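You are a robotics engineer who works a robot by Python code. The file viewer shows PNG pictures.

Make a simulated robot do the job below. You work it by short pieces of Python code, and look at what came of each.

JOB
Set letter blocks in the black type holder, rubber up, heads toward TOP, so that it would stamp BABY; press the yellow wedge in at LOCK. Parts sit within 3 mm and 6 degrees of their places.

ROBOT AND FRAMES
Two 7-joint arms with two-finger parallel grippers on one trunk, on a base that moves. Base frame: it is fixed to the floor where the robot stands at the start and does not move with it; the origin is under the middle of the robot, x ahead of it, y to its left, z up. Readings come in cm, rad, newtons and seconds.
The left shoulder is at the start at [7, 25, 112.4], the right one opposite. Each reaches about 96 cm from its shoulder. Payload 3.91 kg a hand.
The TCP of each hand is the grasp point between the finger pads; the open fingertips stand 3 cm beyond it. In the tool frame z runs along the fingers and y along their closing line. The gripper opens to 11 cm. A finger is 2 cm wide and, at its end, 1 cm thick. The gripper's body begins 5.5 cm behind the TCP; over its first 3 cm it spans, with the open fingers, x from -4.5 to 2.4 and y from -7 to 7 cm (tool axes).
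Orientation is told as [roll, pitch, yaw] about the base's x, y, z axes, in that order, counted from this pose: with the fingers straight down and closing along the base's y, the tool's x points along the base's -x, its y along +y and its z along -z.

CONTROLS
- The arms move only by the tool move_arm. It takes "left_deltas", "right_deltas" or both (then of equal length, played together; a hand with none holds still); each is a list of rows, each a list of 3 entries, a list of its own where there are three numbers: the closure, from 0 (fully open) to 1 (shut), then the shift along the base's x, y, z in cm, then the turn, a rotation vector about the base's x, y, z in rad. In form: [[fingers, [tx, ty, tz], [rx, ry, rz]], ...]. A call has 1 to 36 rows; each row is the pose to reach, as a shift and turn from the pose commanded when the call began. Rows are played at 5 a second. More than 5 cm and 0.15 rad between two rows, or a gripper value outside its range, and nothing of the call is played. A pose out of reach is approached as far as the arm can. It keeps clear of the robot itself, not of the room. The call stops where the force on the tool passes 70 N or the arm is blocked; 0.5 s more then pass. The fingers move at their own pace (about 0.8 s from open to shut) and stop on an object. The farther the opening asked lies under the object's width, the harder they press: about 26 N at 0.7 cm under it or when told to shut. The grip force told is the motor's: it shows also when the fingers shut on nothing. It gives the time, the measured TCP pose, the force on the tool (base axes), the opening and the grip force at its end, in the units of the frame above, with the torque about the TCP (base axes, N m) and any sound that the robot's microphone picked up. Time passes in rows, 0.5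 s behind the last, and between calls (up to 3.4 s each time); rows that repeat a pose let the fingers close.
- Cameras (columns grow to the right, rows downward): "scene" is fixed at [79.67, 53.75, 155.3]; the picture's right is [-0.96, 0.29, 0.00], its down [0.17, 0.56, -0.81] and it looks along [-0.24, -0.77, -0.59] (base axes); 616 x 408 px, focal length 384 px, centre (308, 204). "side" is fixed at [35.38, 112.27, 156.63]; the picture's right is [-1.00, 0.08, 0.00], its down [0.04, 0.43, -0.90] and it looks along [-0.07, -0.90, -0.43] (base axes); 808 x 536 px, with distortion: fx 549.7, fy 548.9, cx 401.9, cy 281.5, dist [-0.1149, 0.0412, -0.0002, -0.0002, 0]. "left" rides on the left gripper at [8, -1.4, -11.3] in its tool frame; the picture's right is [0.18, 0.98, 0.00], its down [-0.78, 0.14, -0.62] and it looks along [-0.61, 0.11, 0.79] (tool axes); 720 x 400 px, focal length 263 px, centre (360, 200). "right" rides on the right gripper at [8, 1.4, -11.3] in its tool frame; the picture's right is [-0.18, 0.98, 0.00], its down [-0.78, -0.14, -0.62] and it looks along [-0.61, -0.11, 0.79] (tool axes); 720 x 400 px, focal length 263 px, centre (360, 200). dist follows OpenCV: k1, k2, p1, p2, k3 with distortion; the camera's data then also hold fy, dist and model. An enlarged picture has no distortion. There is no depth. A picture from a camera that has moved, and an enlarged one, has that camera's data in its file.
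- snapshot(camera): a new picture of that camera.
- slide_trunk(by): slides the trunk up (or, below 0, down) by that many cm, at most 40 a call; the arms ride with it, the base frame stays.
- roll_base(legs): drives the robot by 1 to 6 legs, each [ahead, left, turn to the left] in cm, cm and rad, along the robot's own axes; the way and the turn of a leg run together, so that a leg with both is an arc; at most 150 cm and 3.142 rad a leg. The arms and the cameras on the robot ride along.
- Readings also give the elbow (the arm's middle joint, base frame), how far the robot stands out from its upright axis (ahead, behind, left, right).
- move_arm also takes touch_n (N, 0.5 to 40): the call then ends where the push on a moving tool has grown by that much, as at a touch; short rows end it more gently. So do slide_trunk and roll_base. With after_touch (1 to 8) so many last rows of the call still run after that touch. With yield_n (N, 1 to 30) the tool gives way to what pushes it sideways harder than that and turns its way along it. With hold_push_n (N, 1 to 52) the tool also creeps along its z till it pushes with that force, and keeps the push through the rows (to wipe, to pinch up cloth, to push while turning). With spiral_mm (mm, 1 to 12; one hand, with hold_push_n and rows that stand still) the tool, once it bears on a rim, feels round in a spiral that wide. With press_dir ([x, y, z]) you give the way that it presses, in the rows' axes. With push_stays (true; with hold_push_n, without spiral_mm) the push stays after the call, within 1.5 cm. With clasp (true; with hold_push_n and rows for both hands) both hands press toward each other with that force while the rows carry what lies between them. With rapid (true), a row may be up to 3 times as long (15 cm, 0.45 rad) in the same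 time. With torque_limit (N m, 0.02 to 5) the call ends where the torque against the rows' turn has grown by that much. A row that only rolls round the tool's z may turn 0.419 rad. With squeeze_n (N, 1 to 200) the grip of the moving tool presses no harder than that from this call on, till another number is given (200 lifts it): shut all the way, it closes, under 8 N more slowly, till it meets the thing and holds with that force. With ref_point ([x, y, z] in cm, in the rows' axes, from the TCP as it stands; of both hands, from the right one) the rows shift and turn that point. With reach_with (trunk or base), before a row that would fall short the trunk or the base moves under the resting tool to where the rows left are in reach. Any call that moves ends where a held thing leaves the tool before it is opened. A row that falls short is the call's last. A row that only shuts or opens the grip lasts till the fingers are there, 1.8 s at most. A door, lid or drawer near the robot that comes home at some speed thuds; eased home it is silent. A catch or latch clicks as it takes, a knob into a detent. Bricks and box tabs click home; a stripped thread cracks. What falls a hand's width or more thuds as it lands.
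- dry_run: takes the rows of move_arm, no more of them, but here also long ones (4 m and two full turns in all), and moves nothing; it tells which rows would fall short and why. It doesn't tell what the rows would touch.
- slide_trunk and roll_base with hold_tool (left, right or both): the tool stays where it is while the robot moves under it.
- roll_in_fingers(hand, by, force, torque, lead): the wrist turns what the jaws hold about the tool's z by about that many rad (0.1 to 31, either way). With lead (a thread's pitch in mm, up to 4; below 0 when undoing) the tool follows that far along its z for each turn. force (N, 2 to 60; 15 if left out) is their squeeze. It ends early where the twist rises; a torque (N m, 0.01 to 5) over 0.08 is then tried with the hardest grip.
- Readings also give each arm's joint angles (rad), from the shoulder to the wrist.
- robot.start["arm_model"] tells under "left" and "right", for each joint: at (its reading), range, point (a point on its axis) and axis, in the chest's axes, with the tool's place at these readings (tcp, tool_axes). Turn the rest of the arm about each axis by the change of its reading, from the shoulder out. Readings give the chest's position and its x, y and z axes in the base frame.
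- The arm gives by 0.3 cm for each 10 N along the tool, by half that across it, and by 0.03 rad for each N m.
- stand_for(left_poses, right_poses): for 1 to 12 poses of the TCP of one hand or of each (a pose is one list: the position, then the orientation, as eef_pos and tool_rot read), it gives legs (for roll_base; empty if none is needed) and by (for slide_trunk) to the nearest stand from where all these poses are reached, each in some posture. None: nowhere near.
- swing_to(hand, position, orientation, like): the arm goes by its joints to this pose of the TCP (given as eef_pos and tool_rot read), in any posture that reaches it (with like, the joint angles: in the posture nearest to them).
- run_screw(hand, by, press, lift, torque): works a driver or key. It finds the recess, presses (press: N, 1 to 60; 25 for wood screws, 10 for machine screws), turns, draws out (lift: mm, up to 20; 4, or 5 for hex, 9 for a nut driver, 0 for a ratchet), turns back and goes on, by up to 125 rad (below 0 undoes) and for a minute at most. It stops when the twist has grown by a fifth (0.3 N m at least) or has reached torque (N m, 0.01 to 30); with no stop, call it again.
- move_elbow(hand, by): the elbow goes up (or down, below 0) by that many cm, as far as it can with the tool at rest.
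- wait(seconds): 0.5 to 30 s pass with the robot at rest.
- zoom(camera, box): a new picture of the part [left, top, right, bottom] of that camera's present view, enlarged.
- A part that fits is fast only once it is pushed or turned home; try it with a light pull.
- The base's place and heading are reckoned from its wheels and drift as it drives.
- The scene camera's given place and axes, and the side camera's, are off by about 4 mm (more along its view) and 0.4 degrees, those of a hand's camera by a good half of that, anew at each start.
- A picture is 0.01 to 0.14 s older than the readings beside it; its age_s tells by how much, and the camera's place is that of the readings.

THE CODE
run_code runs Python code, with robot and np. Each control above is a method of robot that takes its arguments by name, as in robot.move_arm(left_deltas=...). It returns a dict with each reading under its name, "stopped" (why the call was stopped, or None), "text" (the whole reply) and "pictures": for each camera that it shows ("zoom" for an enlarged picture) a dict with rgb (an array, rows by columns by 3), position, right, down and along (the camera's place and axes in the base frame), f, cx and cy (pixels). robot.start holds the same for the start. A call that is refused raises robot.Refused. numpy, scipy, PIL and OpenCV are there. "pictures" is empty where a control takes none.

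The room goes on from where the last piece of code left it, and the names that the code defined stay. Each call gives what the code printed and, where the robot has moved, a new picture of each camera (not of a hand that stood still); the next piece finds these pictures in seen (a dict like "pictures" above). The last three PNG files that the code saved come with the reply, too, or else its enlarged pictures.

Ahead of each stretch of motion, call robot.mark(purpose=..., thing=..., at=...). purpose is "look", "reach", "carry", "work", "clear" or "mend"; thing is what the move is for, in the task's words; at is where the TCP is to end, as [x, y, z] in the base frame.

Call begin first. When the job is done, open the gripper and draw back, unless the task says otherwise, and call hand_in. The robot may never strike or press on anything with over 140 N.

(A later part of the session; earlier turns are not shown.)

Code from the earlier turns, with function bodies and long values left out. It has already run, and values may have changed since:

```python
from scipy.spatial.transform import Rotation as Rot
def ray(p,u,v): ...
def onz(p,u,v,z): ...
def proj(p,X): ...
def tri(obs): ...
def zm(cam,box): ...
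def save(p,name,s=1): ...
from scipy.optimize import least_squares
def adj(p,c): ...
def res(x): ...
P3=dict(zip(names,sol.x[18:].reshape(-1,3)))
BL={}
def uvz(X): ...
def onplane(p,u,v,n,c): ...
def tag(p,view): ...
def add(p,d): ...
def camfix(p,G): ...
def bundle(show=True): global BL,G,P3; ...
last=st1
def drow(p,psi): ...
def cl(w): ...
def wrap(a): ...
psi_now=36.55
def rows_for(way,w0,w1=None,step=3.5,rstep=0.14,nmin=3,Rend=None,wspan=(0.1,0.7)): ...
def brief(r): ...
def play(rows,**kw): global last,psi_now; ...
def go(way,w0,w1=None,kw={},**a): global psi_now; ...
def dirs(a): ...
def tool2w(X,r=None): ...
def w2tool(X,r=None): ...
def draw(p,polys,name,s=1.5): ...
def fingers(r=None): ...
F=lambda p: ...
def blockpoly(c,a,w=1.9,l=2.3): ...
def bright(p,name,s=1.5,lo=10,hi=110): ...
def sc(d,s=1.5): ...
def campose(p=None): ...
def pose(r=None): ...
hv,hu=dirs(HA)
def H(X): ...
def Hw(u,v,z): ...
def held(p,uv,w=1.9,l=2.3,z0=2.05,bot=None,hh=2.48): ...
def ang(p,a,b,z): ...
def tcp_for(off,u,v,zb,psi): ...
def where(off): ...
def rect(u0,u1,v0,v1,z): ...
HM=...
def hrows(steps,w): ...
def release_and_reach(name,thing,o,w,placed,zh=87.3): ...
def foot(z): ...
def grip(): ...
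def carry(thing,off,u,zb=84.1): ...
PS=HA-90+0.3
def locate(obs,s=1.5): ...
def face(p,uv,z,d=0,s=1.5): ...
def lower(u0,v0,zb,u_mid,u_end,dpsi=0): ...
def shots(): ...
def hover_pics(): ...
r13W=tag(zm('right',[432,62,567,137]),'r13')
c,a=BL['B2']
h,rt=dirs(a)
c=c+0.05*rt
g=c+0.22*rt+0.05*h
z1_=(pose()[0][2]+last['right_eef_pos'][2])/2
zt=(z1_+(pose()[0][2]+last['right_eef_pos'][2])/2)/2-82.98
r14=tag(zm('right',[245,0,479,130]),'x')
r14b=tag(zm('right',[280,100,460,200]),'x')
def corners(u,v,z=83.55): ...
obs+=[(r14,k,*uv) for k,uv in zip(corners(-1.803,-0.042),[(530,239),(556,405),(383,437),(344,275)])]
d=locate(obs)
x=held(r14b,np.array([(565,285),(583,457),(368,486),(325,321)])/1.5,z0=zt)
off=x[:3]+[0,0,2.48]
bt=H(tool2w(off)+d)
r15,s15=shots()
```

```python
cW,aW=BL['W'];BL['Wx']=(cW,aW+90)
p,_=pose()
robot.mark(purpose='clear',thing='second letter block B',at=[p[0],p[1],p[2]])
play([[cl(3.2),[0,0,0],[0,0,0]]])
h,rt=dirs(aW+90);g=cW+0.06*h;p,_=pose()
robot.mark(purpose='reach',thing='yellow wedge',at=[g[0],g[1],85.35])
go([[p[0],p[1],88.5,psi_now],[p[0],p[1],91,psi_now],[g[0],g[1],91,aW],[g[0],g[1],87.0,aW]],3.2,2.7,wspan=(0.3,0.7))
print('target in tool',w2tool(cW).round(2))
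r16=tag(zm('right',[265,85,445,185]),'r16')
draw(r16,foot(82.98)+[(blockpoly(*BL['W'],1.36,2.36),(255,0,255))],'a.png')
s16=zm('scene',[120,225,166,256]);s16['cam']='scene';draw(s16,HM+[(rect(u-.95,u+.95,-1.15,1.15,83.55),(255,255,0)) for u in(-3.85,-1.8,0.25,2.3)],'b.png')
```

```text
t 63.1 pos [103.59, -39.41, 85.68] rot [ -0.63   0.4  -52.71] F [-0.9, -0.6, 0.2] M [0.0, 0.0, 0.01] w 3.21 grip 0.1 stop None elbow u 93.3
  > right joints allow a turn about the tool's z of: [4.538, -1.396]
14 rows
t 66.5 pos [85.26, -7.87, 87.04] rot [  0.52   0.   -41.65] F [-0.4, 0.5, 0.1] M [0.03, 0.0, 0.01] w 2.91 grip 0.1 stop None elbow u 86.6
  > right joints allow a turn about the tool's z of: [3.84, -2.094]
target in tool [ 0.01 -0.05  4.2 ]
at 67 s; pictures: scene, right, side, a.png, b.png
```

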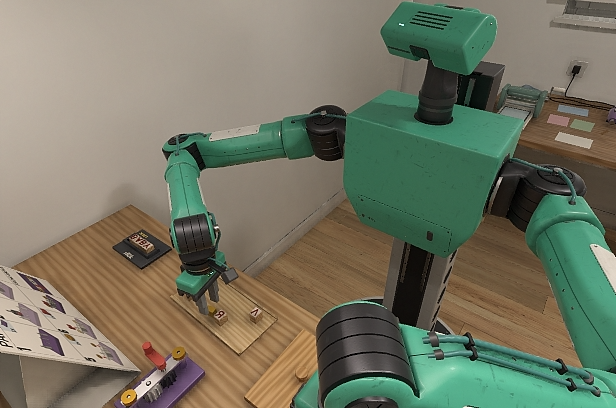

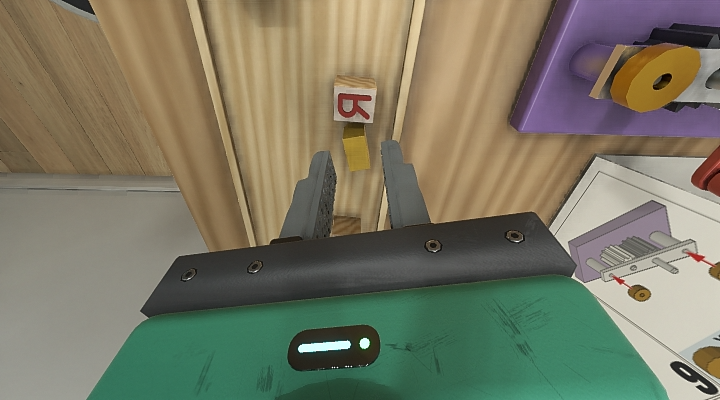

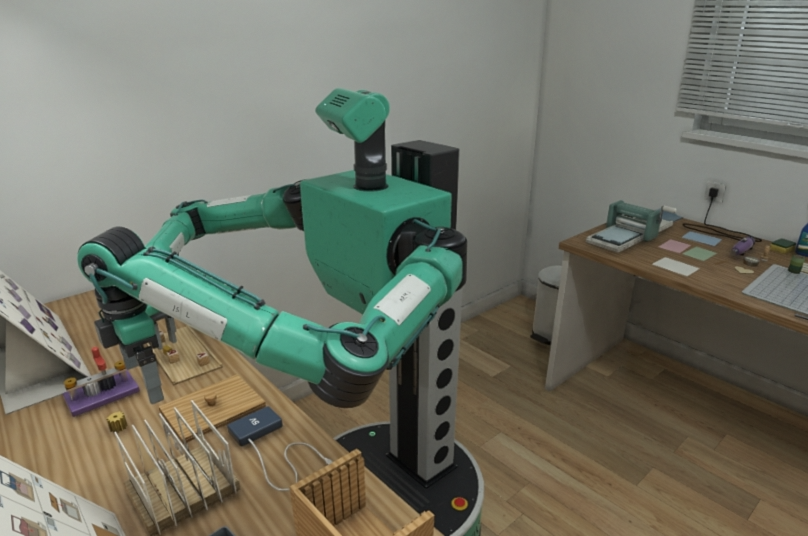

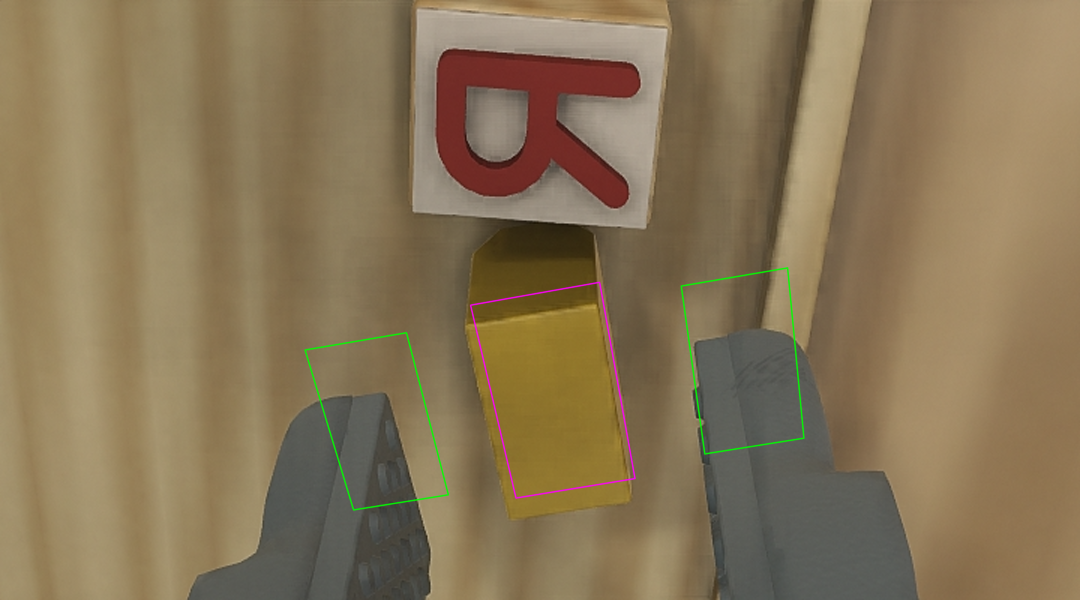

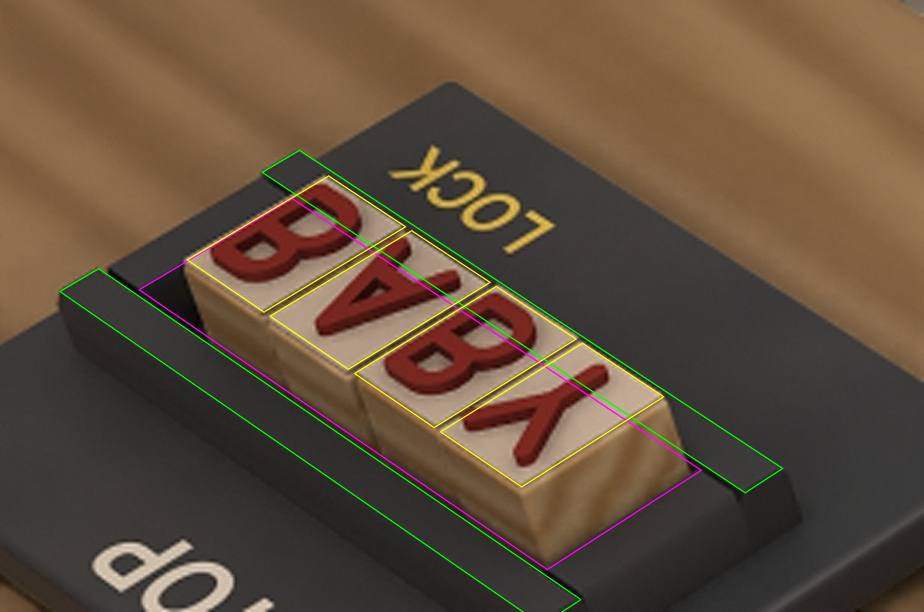

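```python
obs=[(r16,tuple(H(P3[k])),*uv) for k,uv in {'R HR':(416,10),'R FR':(666,28),'R FL':(645,228),'R HL':(414,211),'W FR':(468,326),'W FL':(596,304),'W HL':(630,501),'W HR':(511,520)}.items()]
d=locate(obs);print(d,pose()[0],w2tool(cW-d))
h,rt=dirs(aW+90);g=cW-d+0.07*h
go([[g[0],g[1],86.2-d[2],aW],[g[0],g[1],85.36-d[2],aW]],2.7,step=1.0,kw=dict(touch_n=5))
print(w2tool(cW),pose()[0])
assert last['stopped'] is None
r17=tag(zm('right',[290,90,452,180]),'r17');draw(r17,fingers(),'a.png')
s17=zm('scene',[188,290,234,321]);s17['cam']='scene';draw(s17,fingers()+[(blockpoly(*BL['W'],1.36,2.36),(255,0,255))],'b.png')
```

```text
shift uvz [-0.176  0.042 -0.155] [ 0.3 -0.3  0.1  0.6  0.1 -0.4  0.3  0.2 -0.7  0.4 -0.1 -0.1 -0.1 -1.1
 -0.2 -0.6 -1.9  1.7 -1.8]
[-0.07169964  0.16654807 -0.15538106] [85.1457047 -8.0502412 87.1794635] [-0.15763544 -0.12553279  4.04188941]
4 rows
t 67.7 pos [85.31, -8.02, 85.22] rot [ -0.23  -0.17 -41.08] F [0.4, -0.1, 0.3] M [0.0, 0.02, -0.02] w 2.91 grip 0.1 stop None elbow u 86.6
  > right joints allow a turn about the tool's z of: [3.84, -2.094]
[ 0.2405487  -0.12173126  2.31761312] [85.39172412 -8.11393436 85.29912662]
at 68 s; pictures: scene, right, side, a.png, b.png
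```

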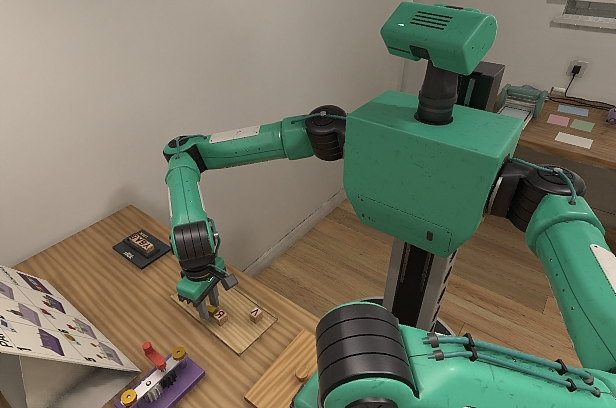

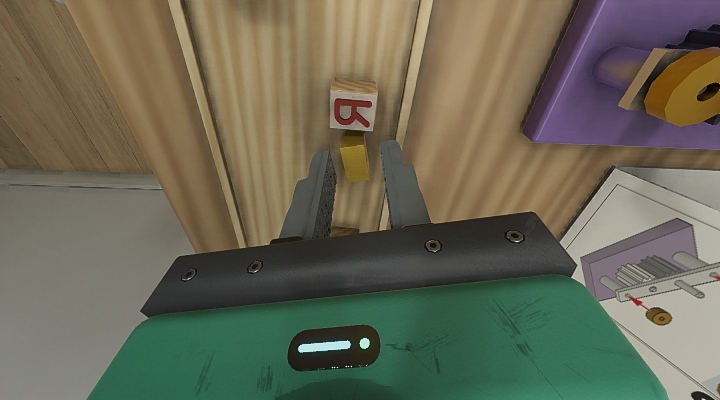

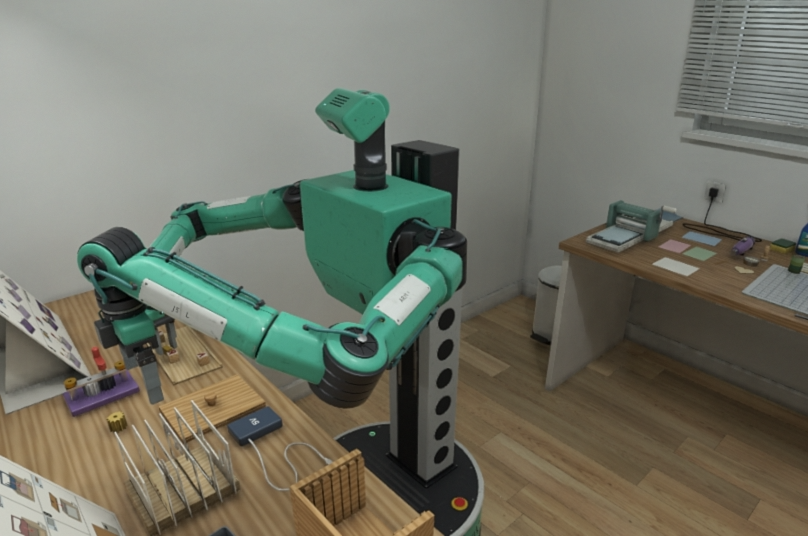

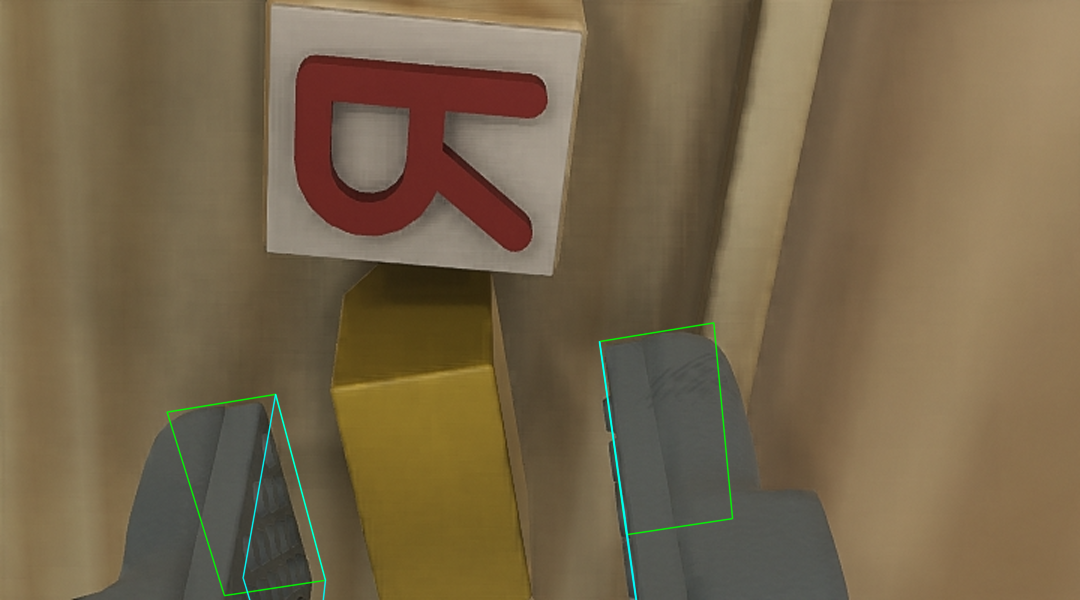

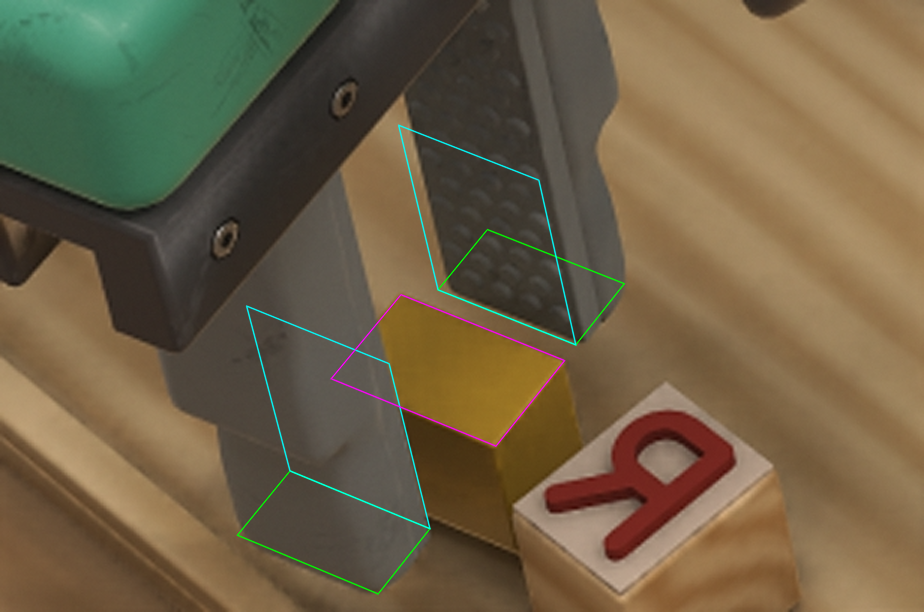

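```python
play([[1.0,[0,0,0],[0,0,0]]],squeeze_n=18)
assert 1.1<last['right_width']<1.5
r17g=tag(zm('right',[290,110,452,200]),'x')
zt=np.mean([85.22,85.30,85.36,pose()[0][2],last['right_eef_pos'][2]])-82.98
off=np.array([0.1,-0.075,zt+2.48]);PW=PS-90
p,_=pose();t=tcp_for(off,4.15,0,84.2,PW)
robot.mark(purpose='carry',thing='yellow wedge',at=[t[0],t[1],86.8])
go([[p[0],p[1],89,psi_now],[p[0],p[1],92.3,psi_now-3],[t[0],t[1],92.3,PW],t],0);where(off)
r18=tag(zm('right',[240,100,456,220]),'x');r18b=tag(zm('right',[290,110,452,200]),'x')
bright(r18,'a.png',lo=0,hi=150);bright(r18b,'b.png',lo=0,hi=150)
def wbox(off,d=0):
    o=[]
    for dz,hw in((-2.48,.7),(-0.6,.7),(0,.4)):
        o.append((tool2w(off+np.array([[1.2,hw,dz],[-1.2,hw,dz],[-1.2,-hw,dz],[1.2,-hw,dz]]))+d,(0,255,255)))
    return o
s18=zm('scene',[112,218,158,249]);s18['cam']='scene';draw(s18,HM+wbox(off),'c.png')
```

```text
t 69.2 pos [85.31, -8.07, 85.23] rot [  0.06   0.17 -41.08] F [0.7, 0.0, -0.7] M [0.04, -0.04, -0.02] w 1.31 grip 16.6 stop None elbow u 86.7
  > right joints allow a turn about the tool's z of: [3.84, -2.094]
17 rows
t 73.7 pos [104.57, -40.77, 88.92] rot [-6.0000e-02  1.1000e-01 -1.4267e+02] F [-0.4, -0.7, -0.6] M [0.04, 0.0, -0.03] w 1.31 grip 16.9 stop None elbow u 93.3
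  > right joints allow a turn about the tool's z of: [2.967, -2.967]
bottom [ 4.017  0.276 84.217] top [ 4.02   0.276 86.697] rot [-7.0000e-02  1.0000e-02 -1.4278e+02]
at 74 s; pictures: scene, right, side, a.png, b.png, c.png
```

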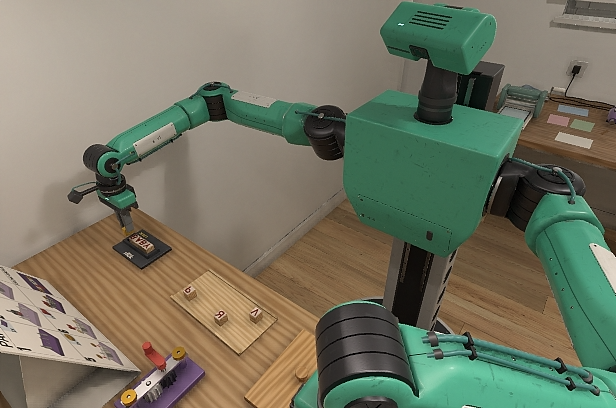

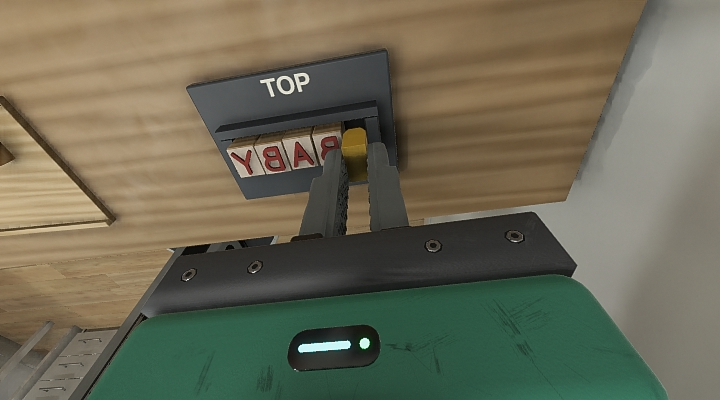

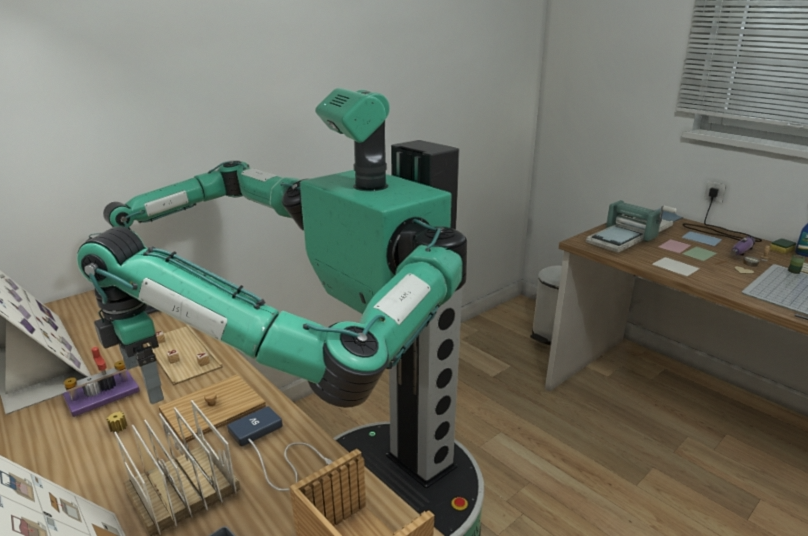

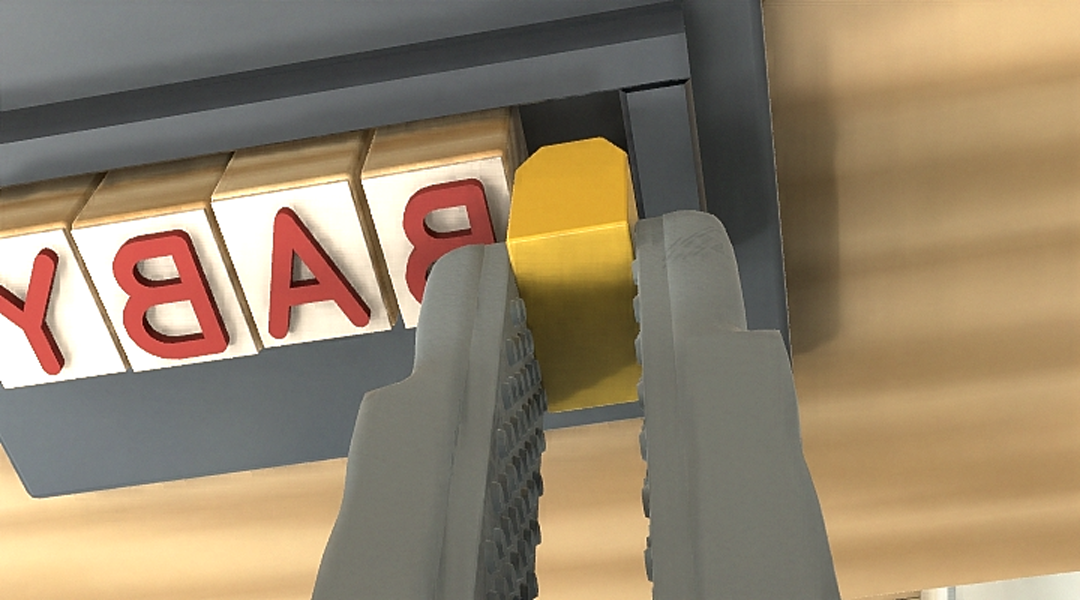

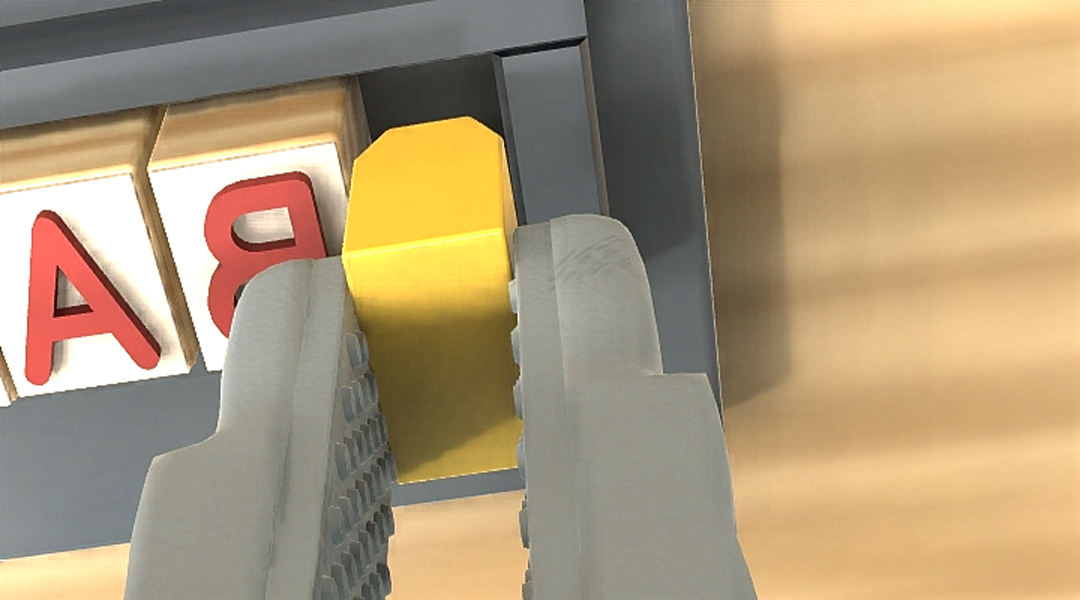

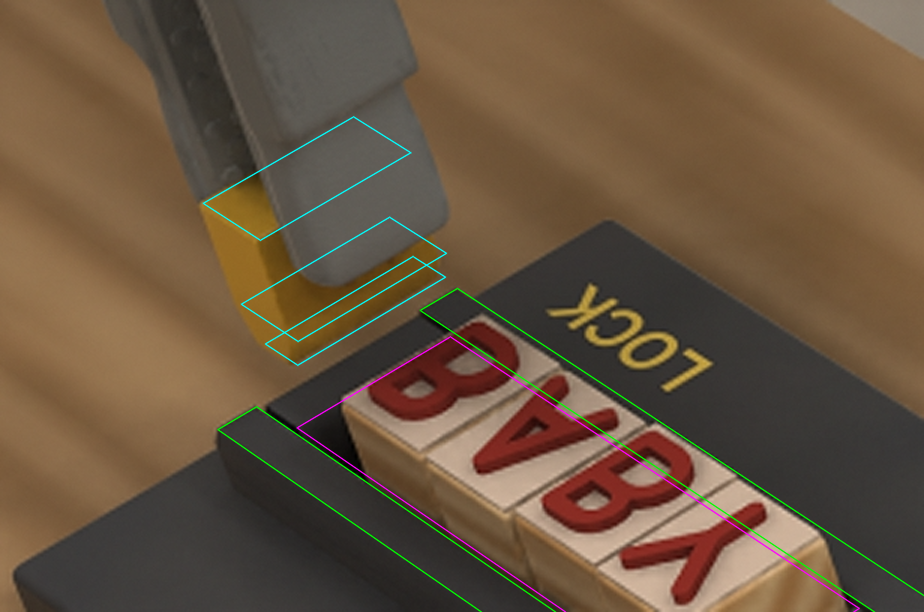

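```python
obs=[(r18,'Tof',684,32),(r18,'Tif',689,78),(r18,'EfT',626,93)]
obs+=[(r18,k,*uv) for k,uv in zip(corners(0.229,0.039),[(213,202),(347,181),(389,329),(263,347)])]
obs+=[(r18,k,*uv) for k,uv in zip(corners(-1.803,-0.042),[(73,231),(203,209),(257,352),(134,371)])]
d=locate(obs)
for uv in [(362,179),(500,156),(406,328)]: print('B2',H(onz(F(r18),uv[0]/1.5,uv[1]/1.5,83.55-d[2])+d))
print('wall',H(onplane(F(r18b),494/1.5,56/1.5,hv,(Hw(0,1.26,0)-d)@hv)+d))
def heldW(p,uv):
    def f(x):
        l,w,hh,hs,wb=x[6:]
        X0=np.array([[l,w,0],[-l,-w,0],[l,-w,0],[l,-w,hs],[l,w,hs],[l,-wb,hh],[l,wb,hh]])
        X=tool2w(Rot.from_rotvec(x[3:6]).apply(X0)+x[:3])
        return np.r_[(proj(F(p),X)-np.array(uv)/1.5).ravel()/1.5,(x[2]-zt)/0.05,x[3:5]/0.02,(x[6:]-[1.19,.69,2.5,1.9,.4])/[.01,.01,.03,.1,.1]]
    s=least_squares(f,[0,0,zt,0,0,0,1.19,.69,2.5,1.9,.4]);print(s.x[:3].round(3),np.degrees(s.x[3:6]).round(2),s.x[6:].round(3),s.fun.round(1));return s.x
x=heldW(r18b,[(504,229),(399,483),(343,256),(355,160),(501,138),(386,130),(470,116)])
off=x[:3]+Rot.from_rotvec(x[3:6]).apply([0,0,x[8]]);bt=H(tool2w(off)+d);print('top',H(tool2w(x[:3])+d),'bottom',bt)
draw(s18,HM+wbox(off,d),'c.png');save(np.vstack([r17g['rgb'],r18b['rgb']]),'a.png')
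```

```text
shift uvz [ 0.232 -0.008 -0.134] [-0.6 -0.5 -0.3 -1.  -0.5 -0.2 -0.6  0.4  0.3  0.1  1.4 -0.3  1.2 -0.
 -0.5 -0.1  0.7  0.3  0.8  0.4  0.5 -0.   2.7 -3.3 -1.7]
B2 [ 1.377  1.187 83.55 ]
B2 [ 3.266  1.202 83.55 ]
B2 [ 1.379 -1.14  83.55 ]
wall [ 4.91   1.26  82.126]
[ 0.088 -0.047  2.32 ] [-0.21  0.1   0.  ] [1.188 0.689 2.498 1.897 0.408] [ 0.   0.2 -0.2  0.3  0.2 -0.3 -0.2  0.5 -0.2 -0.5  0.2 -0.   0.2 -0.1
  0.1 -0.2  0.1 -0.2 -0.1 -0.1 -0.   0.1]
top [ 4.281  0.256 86.556] bottom [ 4.286  0.261 84.058]
at 74 s; pictures: c.png, a.png
```

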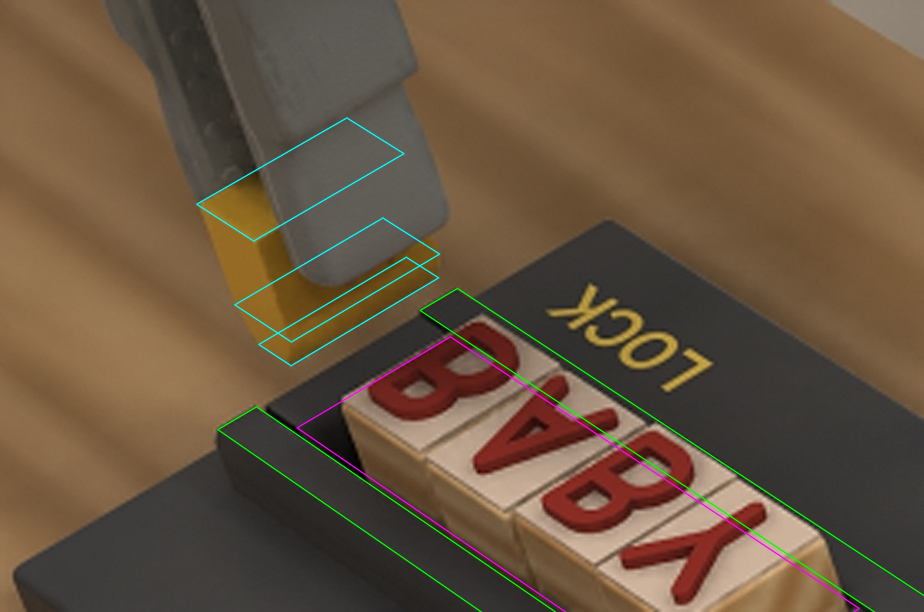

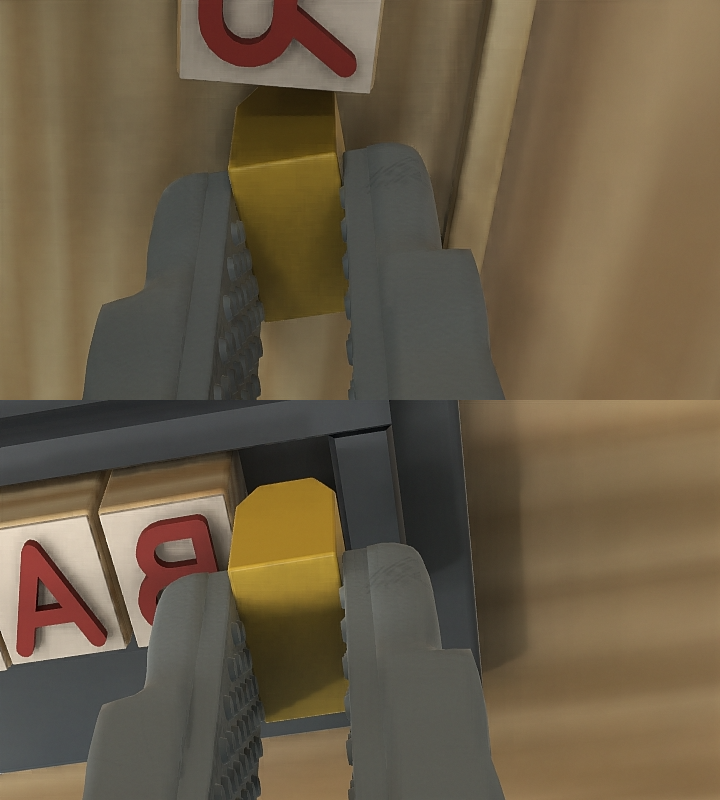

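```python
du=4.12-bt[0];dv=-bt[1]
play(hrows([(du*.6,dv*.6,-0.25,-.2),(du,dv,-0.6,-.4),(du,dv,-1.05,-.4),(du,dv,-1.45,-.4),(du,dv,-1.75,-.4),(du,dv,-1.95,-.4),(du,dv,-2.07,-.4)],0),touch_n=3.5);where(off)
r19=tag(zm('right',[240,100,456,220]),'x');bright(r19,'a.png',lo=0,hi=150)
s19=zm('scene',[112,218,158,249]);s19['cam']='scene';draw(s19,HM+wbox(off),'c.png')
```

```text
t 75.6 pos [104.26, -40.93, 86.95] rot [-1.1000e-01 -6.0000e-02 -1.4318e+02] F [0.5, -0.4, 0.7] M [-0.01, 0.0, 0.0] w 1.31 grip 17.1 stop None elbow u 93.3
  > right joints allow a turn about the tool's z of: [2.967, -2.967]
bottom [ 3.9000e+00 -7.4000e-02  8.2152e+01] top [ 3.9020e+00 -7.8000e-02  8.4632e+01] rot [-3.0000e-02  7.0000e-02 -1.4324e+02]
at 76 s; pictures: scene, right, side, a.png, c.png
```

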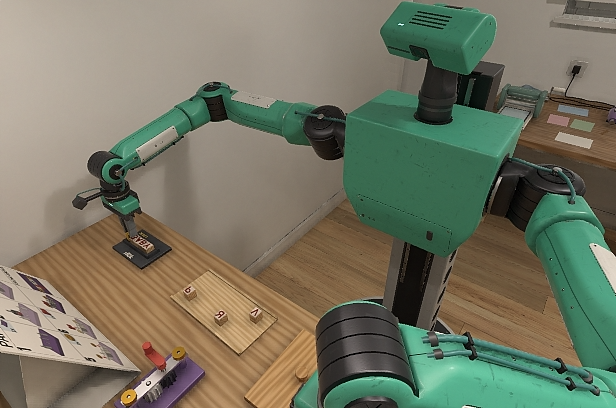

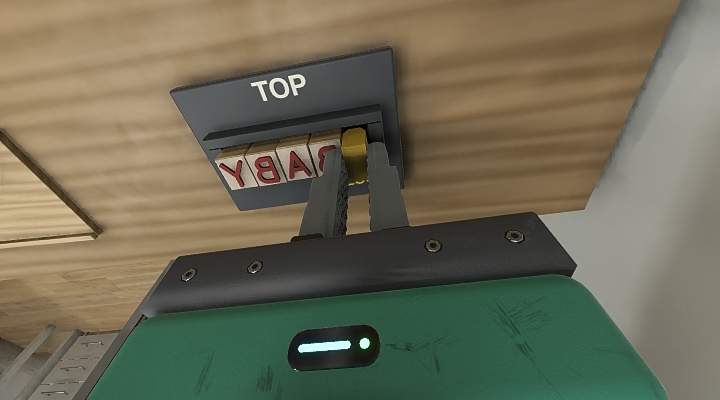

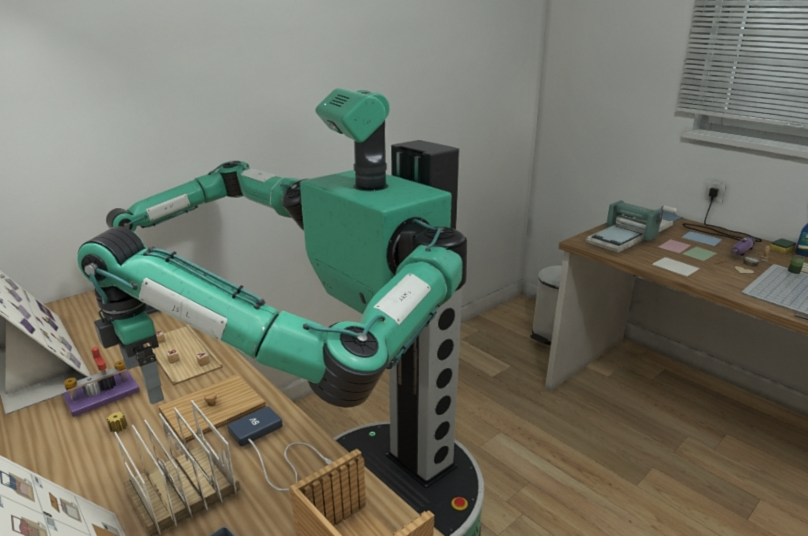

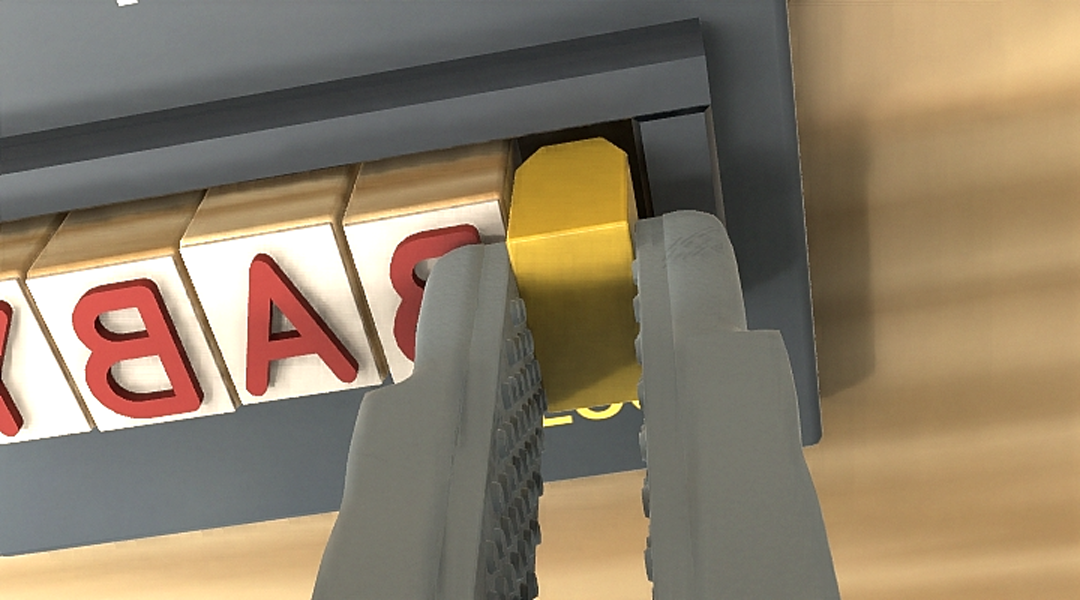

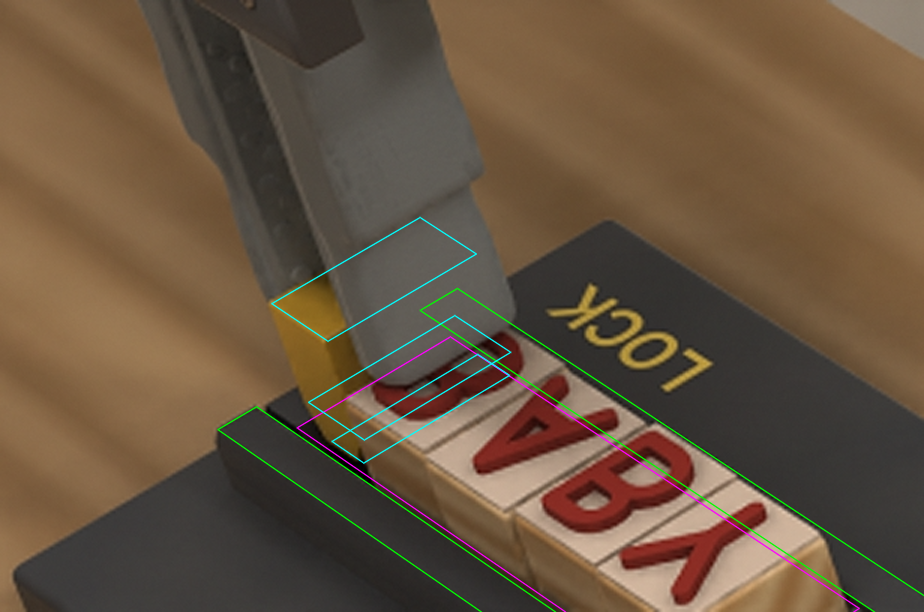

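```python
obs=[(r19,'Tof',704,55),(r19,'Tif',709,105),(r19,'EfT',639,122)]
obs+=[(r19,k,*uv) for k,uv in zip(corners(0.229,0.039),[(181,248),(329,224),(379,384),(242,405)])]
obs+=[(r19,k,*uv) for k,uv in zip(corners(-1.803,-0.042),[(26,280),(170,256),(233,411),(99,431)])]
d=locate(obs);bt=H(tool2w(off)+d);print('bottom',bt,'tip z',tool2w([0,0,3])[2]+d[2])
draw(s19,HM+wbox(off,d),'c.png')
```

```text
shift uvz [ 0.191 -0.019 -0.109] [-0.8 -0.6 -0.3 -0.8 -0.5  0.  -0.7  0.5  0.5  0.2  1.3 -0.3  0.3 -0.3
 -0.3  0.3  0.7  0.3  1.  -0.1  0.4  0.   1.8 -2.5 -1.7]
bottom [ 4.092 -0.094 82.044] tip z 83.86214884081959
at 76 s; pictures: c.png
```

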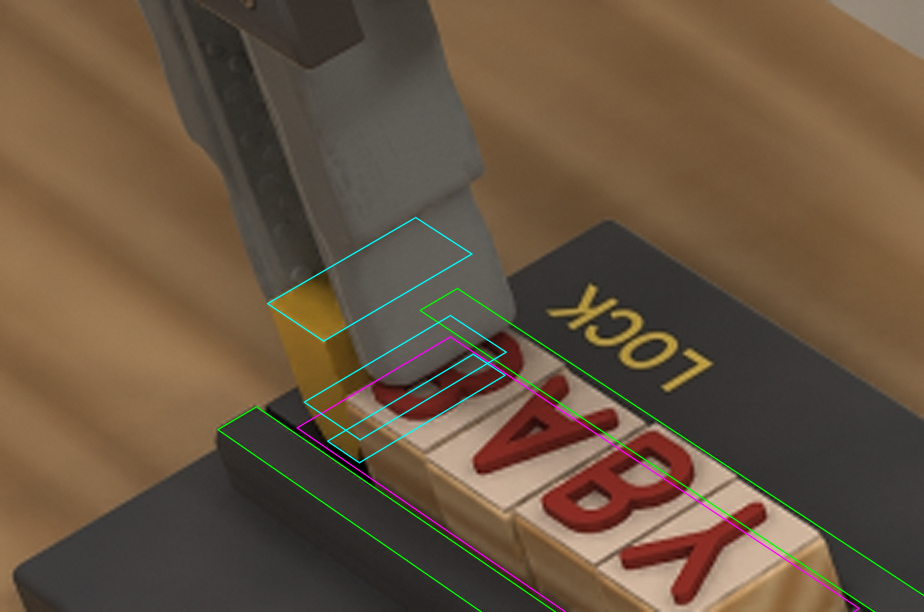

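```python
rows=hrows([(0.02,0.08,-0.03),(0.02,0.08,-0.06),(0.02,0.08,-0.06)],0)+hrows([(0.02,0.08,-0.06)],2.0)
play(rows)
r20=tag(zm('right',[240,100,456,220]),'x');bright(r20,'a.png',lo=0,hi=150)
s20=zm('scene',[112,218,158,249]);s20['cam']='scene';draw(s20,HM+[(rect(3.41,4.81,-1.19,1.19,83.55),(0,255,255))],'c.png')
```

```text
t 76.7 pos [104.34, -40.77, 86.9] rot [-2.9000e-01 -1.1000e-01 -1.4318e+02] F [-0.2, -0.7, 3.5] M [0.02, 0.03, 0.02] w 2.0 grip 0.1 stop None elbow u 93.3
  > right joints allow a turn about the tool's z of: [2.967, -2.967]
at 77 s; pictures: scene, right, side, a.png, c.png
```

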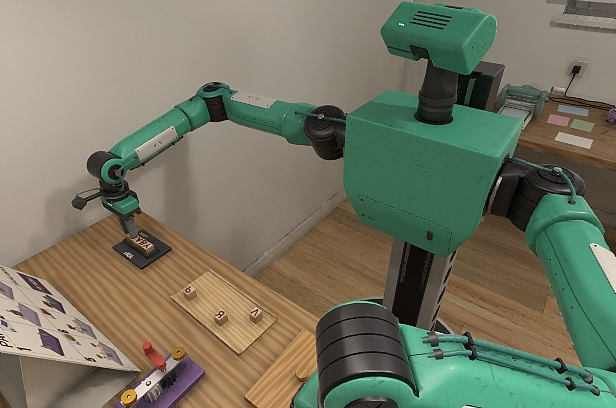

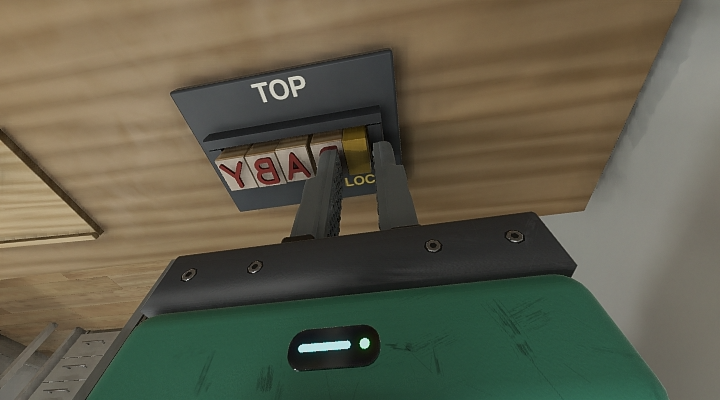

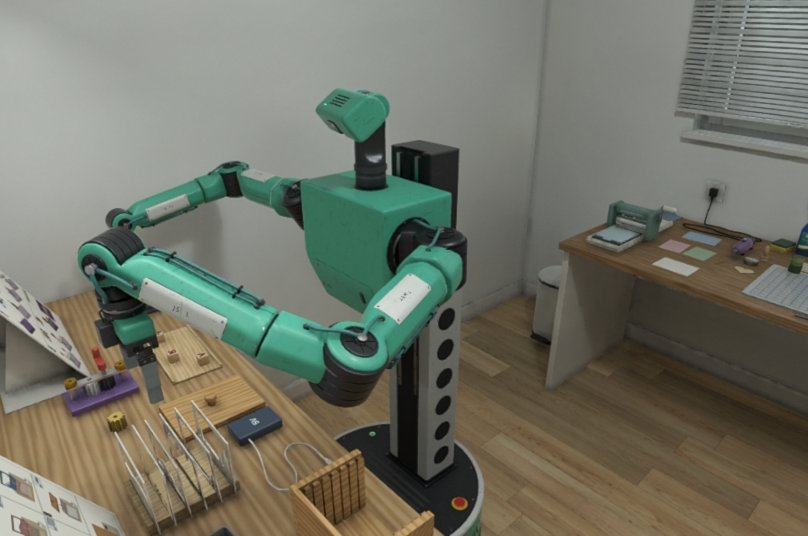

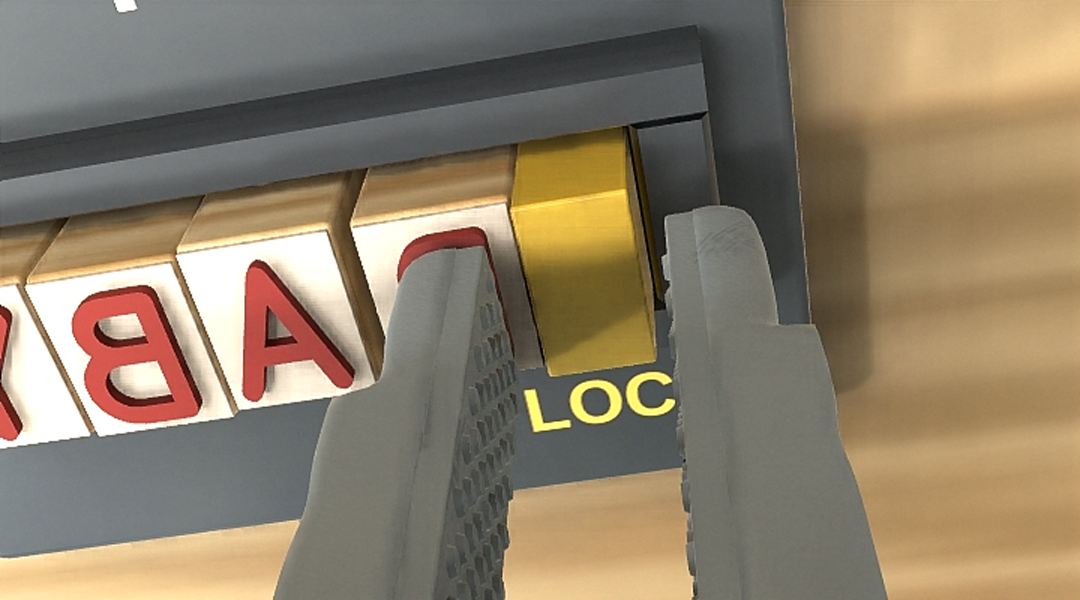

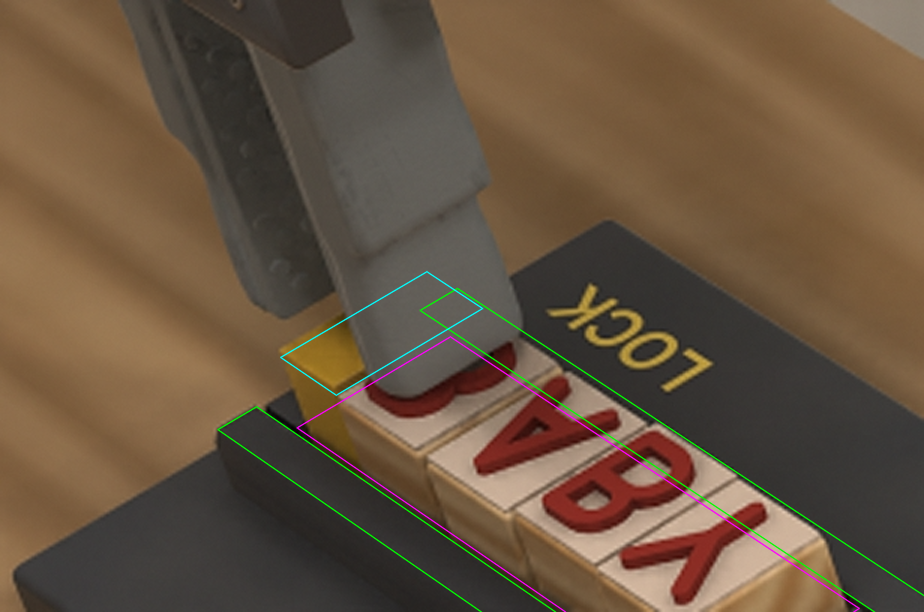

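```python
robot.mark(purpose='work',thing='yellow wedge',at=list(Hw(4.6,0,86.5)))
rows=hrows([(0,0,0.3),(0.08,0.02,0.6)],2.0)+hrows([(0.3,0.05,0.7),(0.46,0.08,0.6),(0.48,0.08,0.45),(0.48,0.08,0.3)],0)
play(rows)
r21=tag(zm('right',[240,100,456,220]),'x');bright(r21,'a.png',lo=0,hi=150)
s21=zm('scene',[112,218,158,249]);s21['cam']='scene';draw(s21,HM+[(rect(3.41,4.81,-1.19,1.19,83.55),(0,255,255))],'c.png')
```

```text
t 78.4 pos [104.76, -41.12, 86.96] rot [-6.0000e-02  0.0000e+00 -1.4318e+02] F [0.3, -0.1, -0.6] M [0.0, 0.0, -0.05] w 0.0 grip 0.0 stop None elbow u 93.3
  > right joints allow a turn about the tool's z of: [2.967, -2.967]
at 78 s; pictures: scene, right, side, a.png, c.png
```

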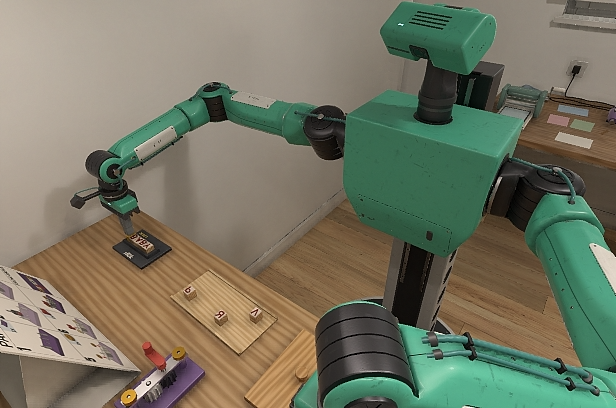

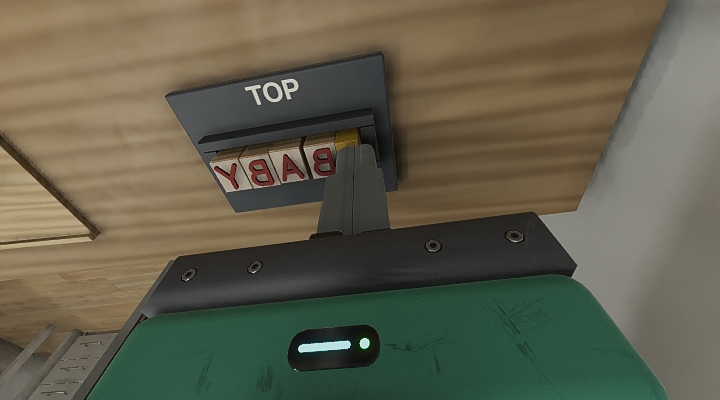

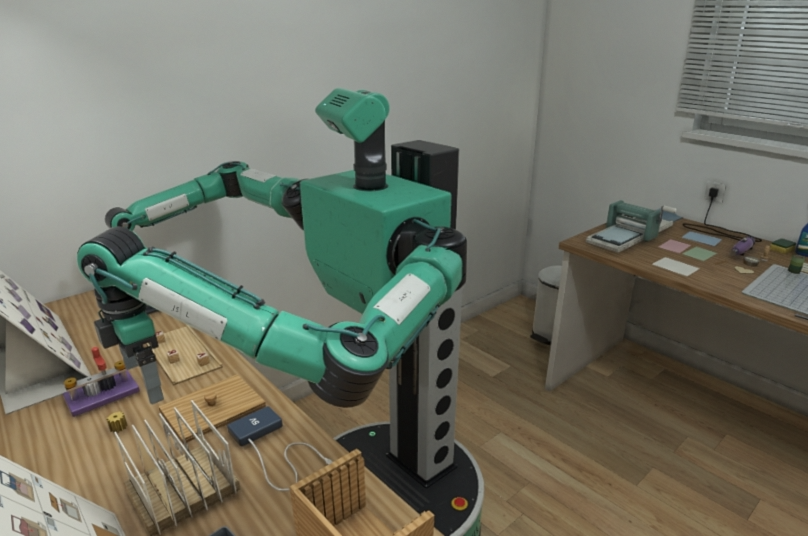

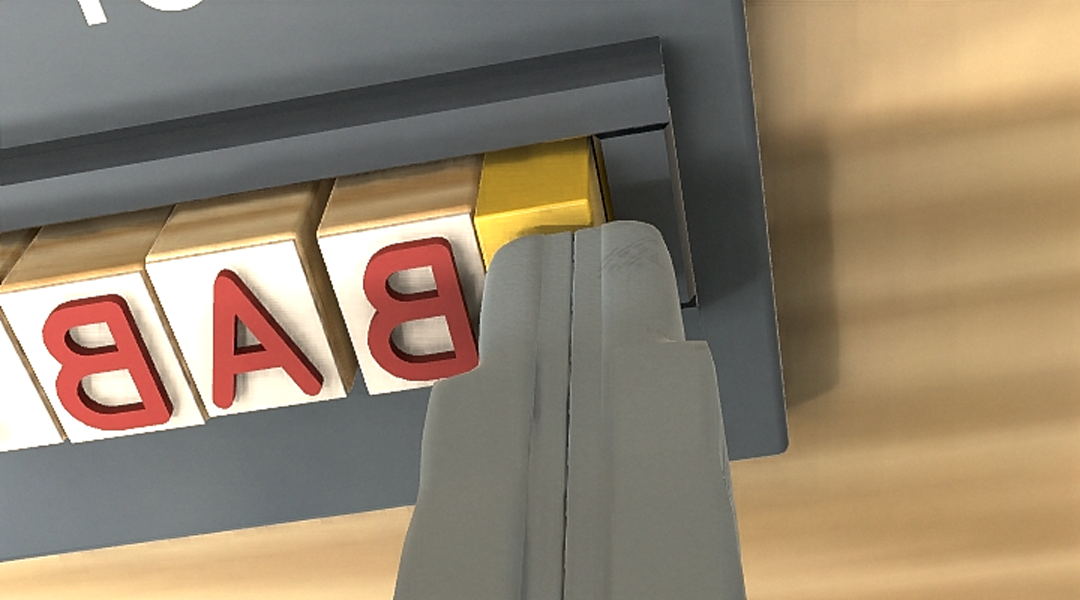

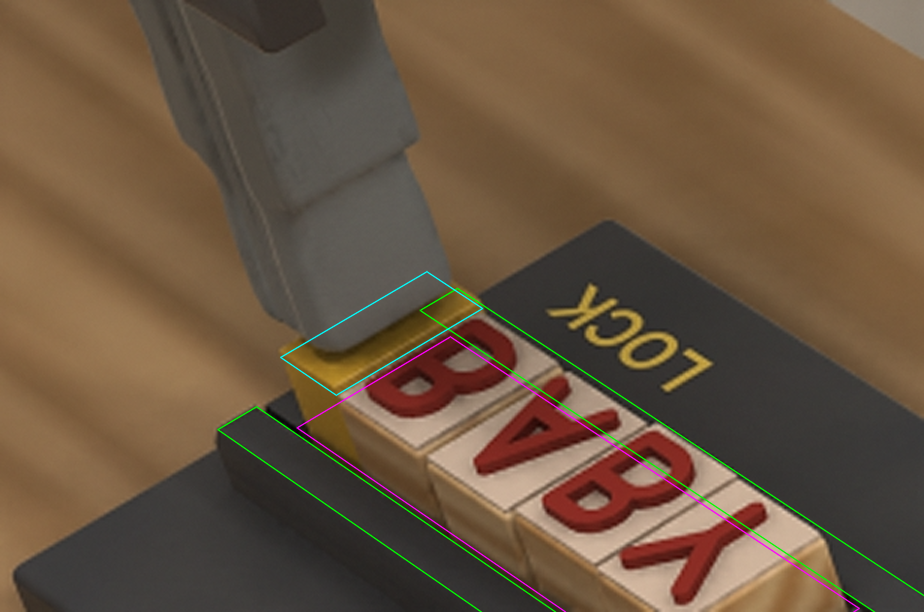

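```python
rows=hrows([(0,0,-z) for z in (0.2,0.4,0.6,0.8,1.0,1.2,1.35,1.5,1.65,1.8)],0)
play(rows,touch_n=30)
r22=tag(zm('right',[240,100,456,220]),'x');bright(r22,'a.png',lo=0,hi=150)
s22=zm('scene',[112,218,158,249]);s22['cam']='scene';draw(s22,HM+[(rect(3.41,4.81,-1.19,1.19,83.55),(0,255,255))],'c.png')
```

```text
t 80.6 pos [104.67, -41.15, 86.71] rot [ 1.100e-01  4.000e-01 -1.433e+02] F [1.5, -3.9, 29.4] M [-0.02, 0.12, 0.0] w 0.0 grip 0.0 stop None elbow u 93.5
  > right joints allow a turn about the tool's z of: [2.967, -2.967]
  > heard: snap
at 81 s; pictures: scene, right, side, a.png, c.png
```

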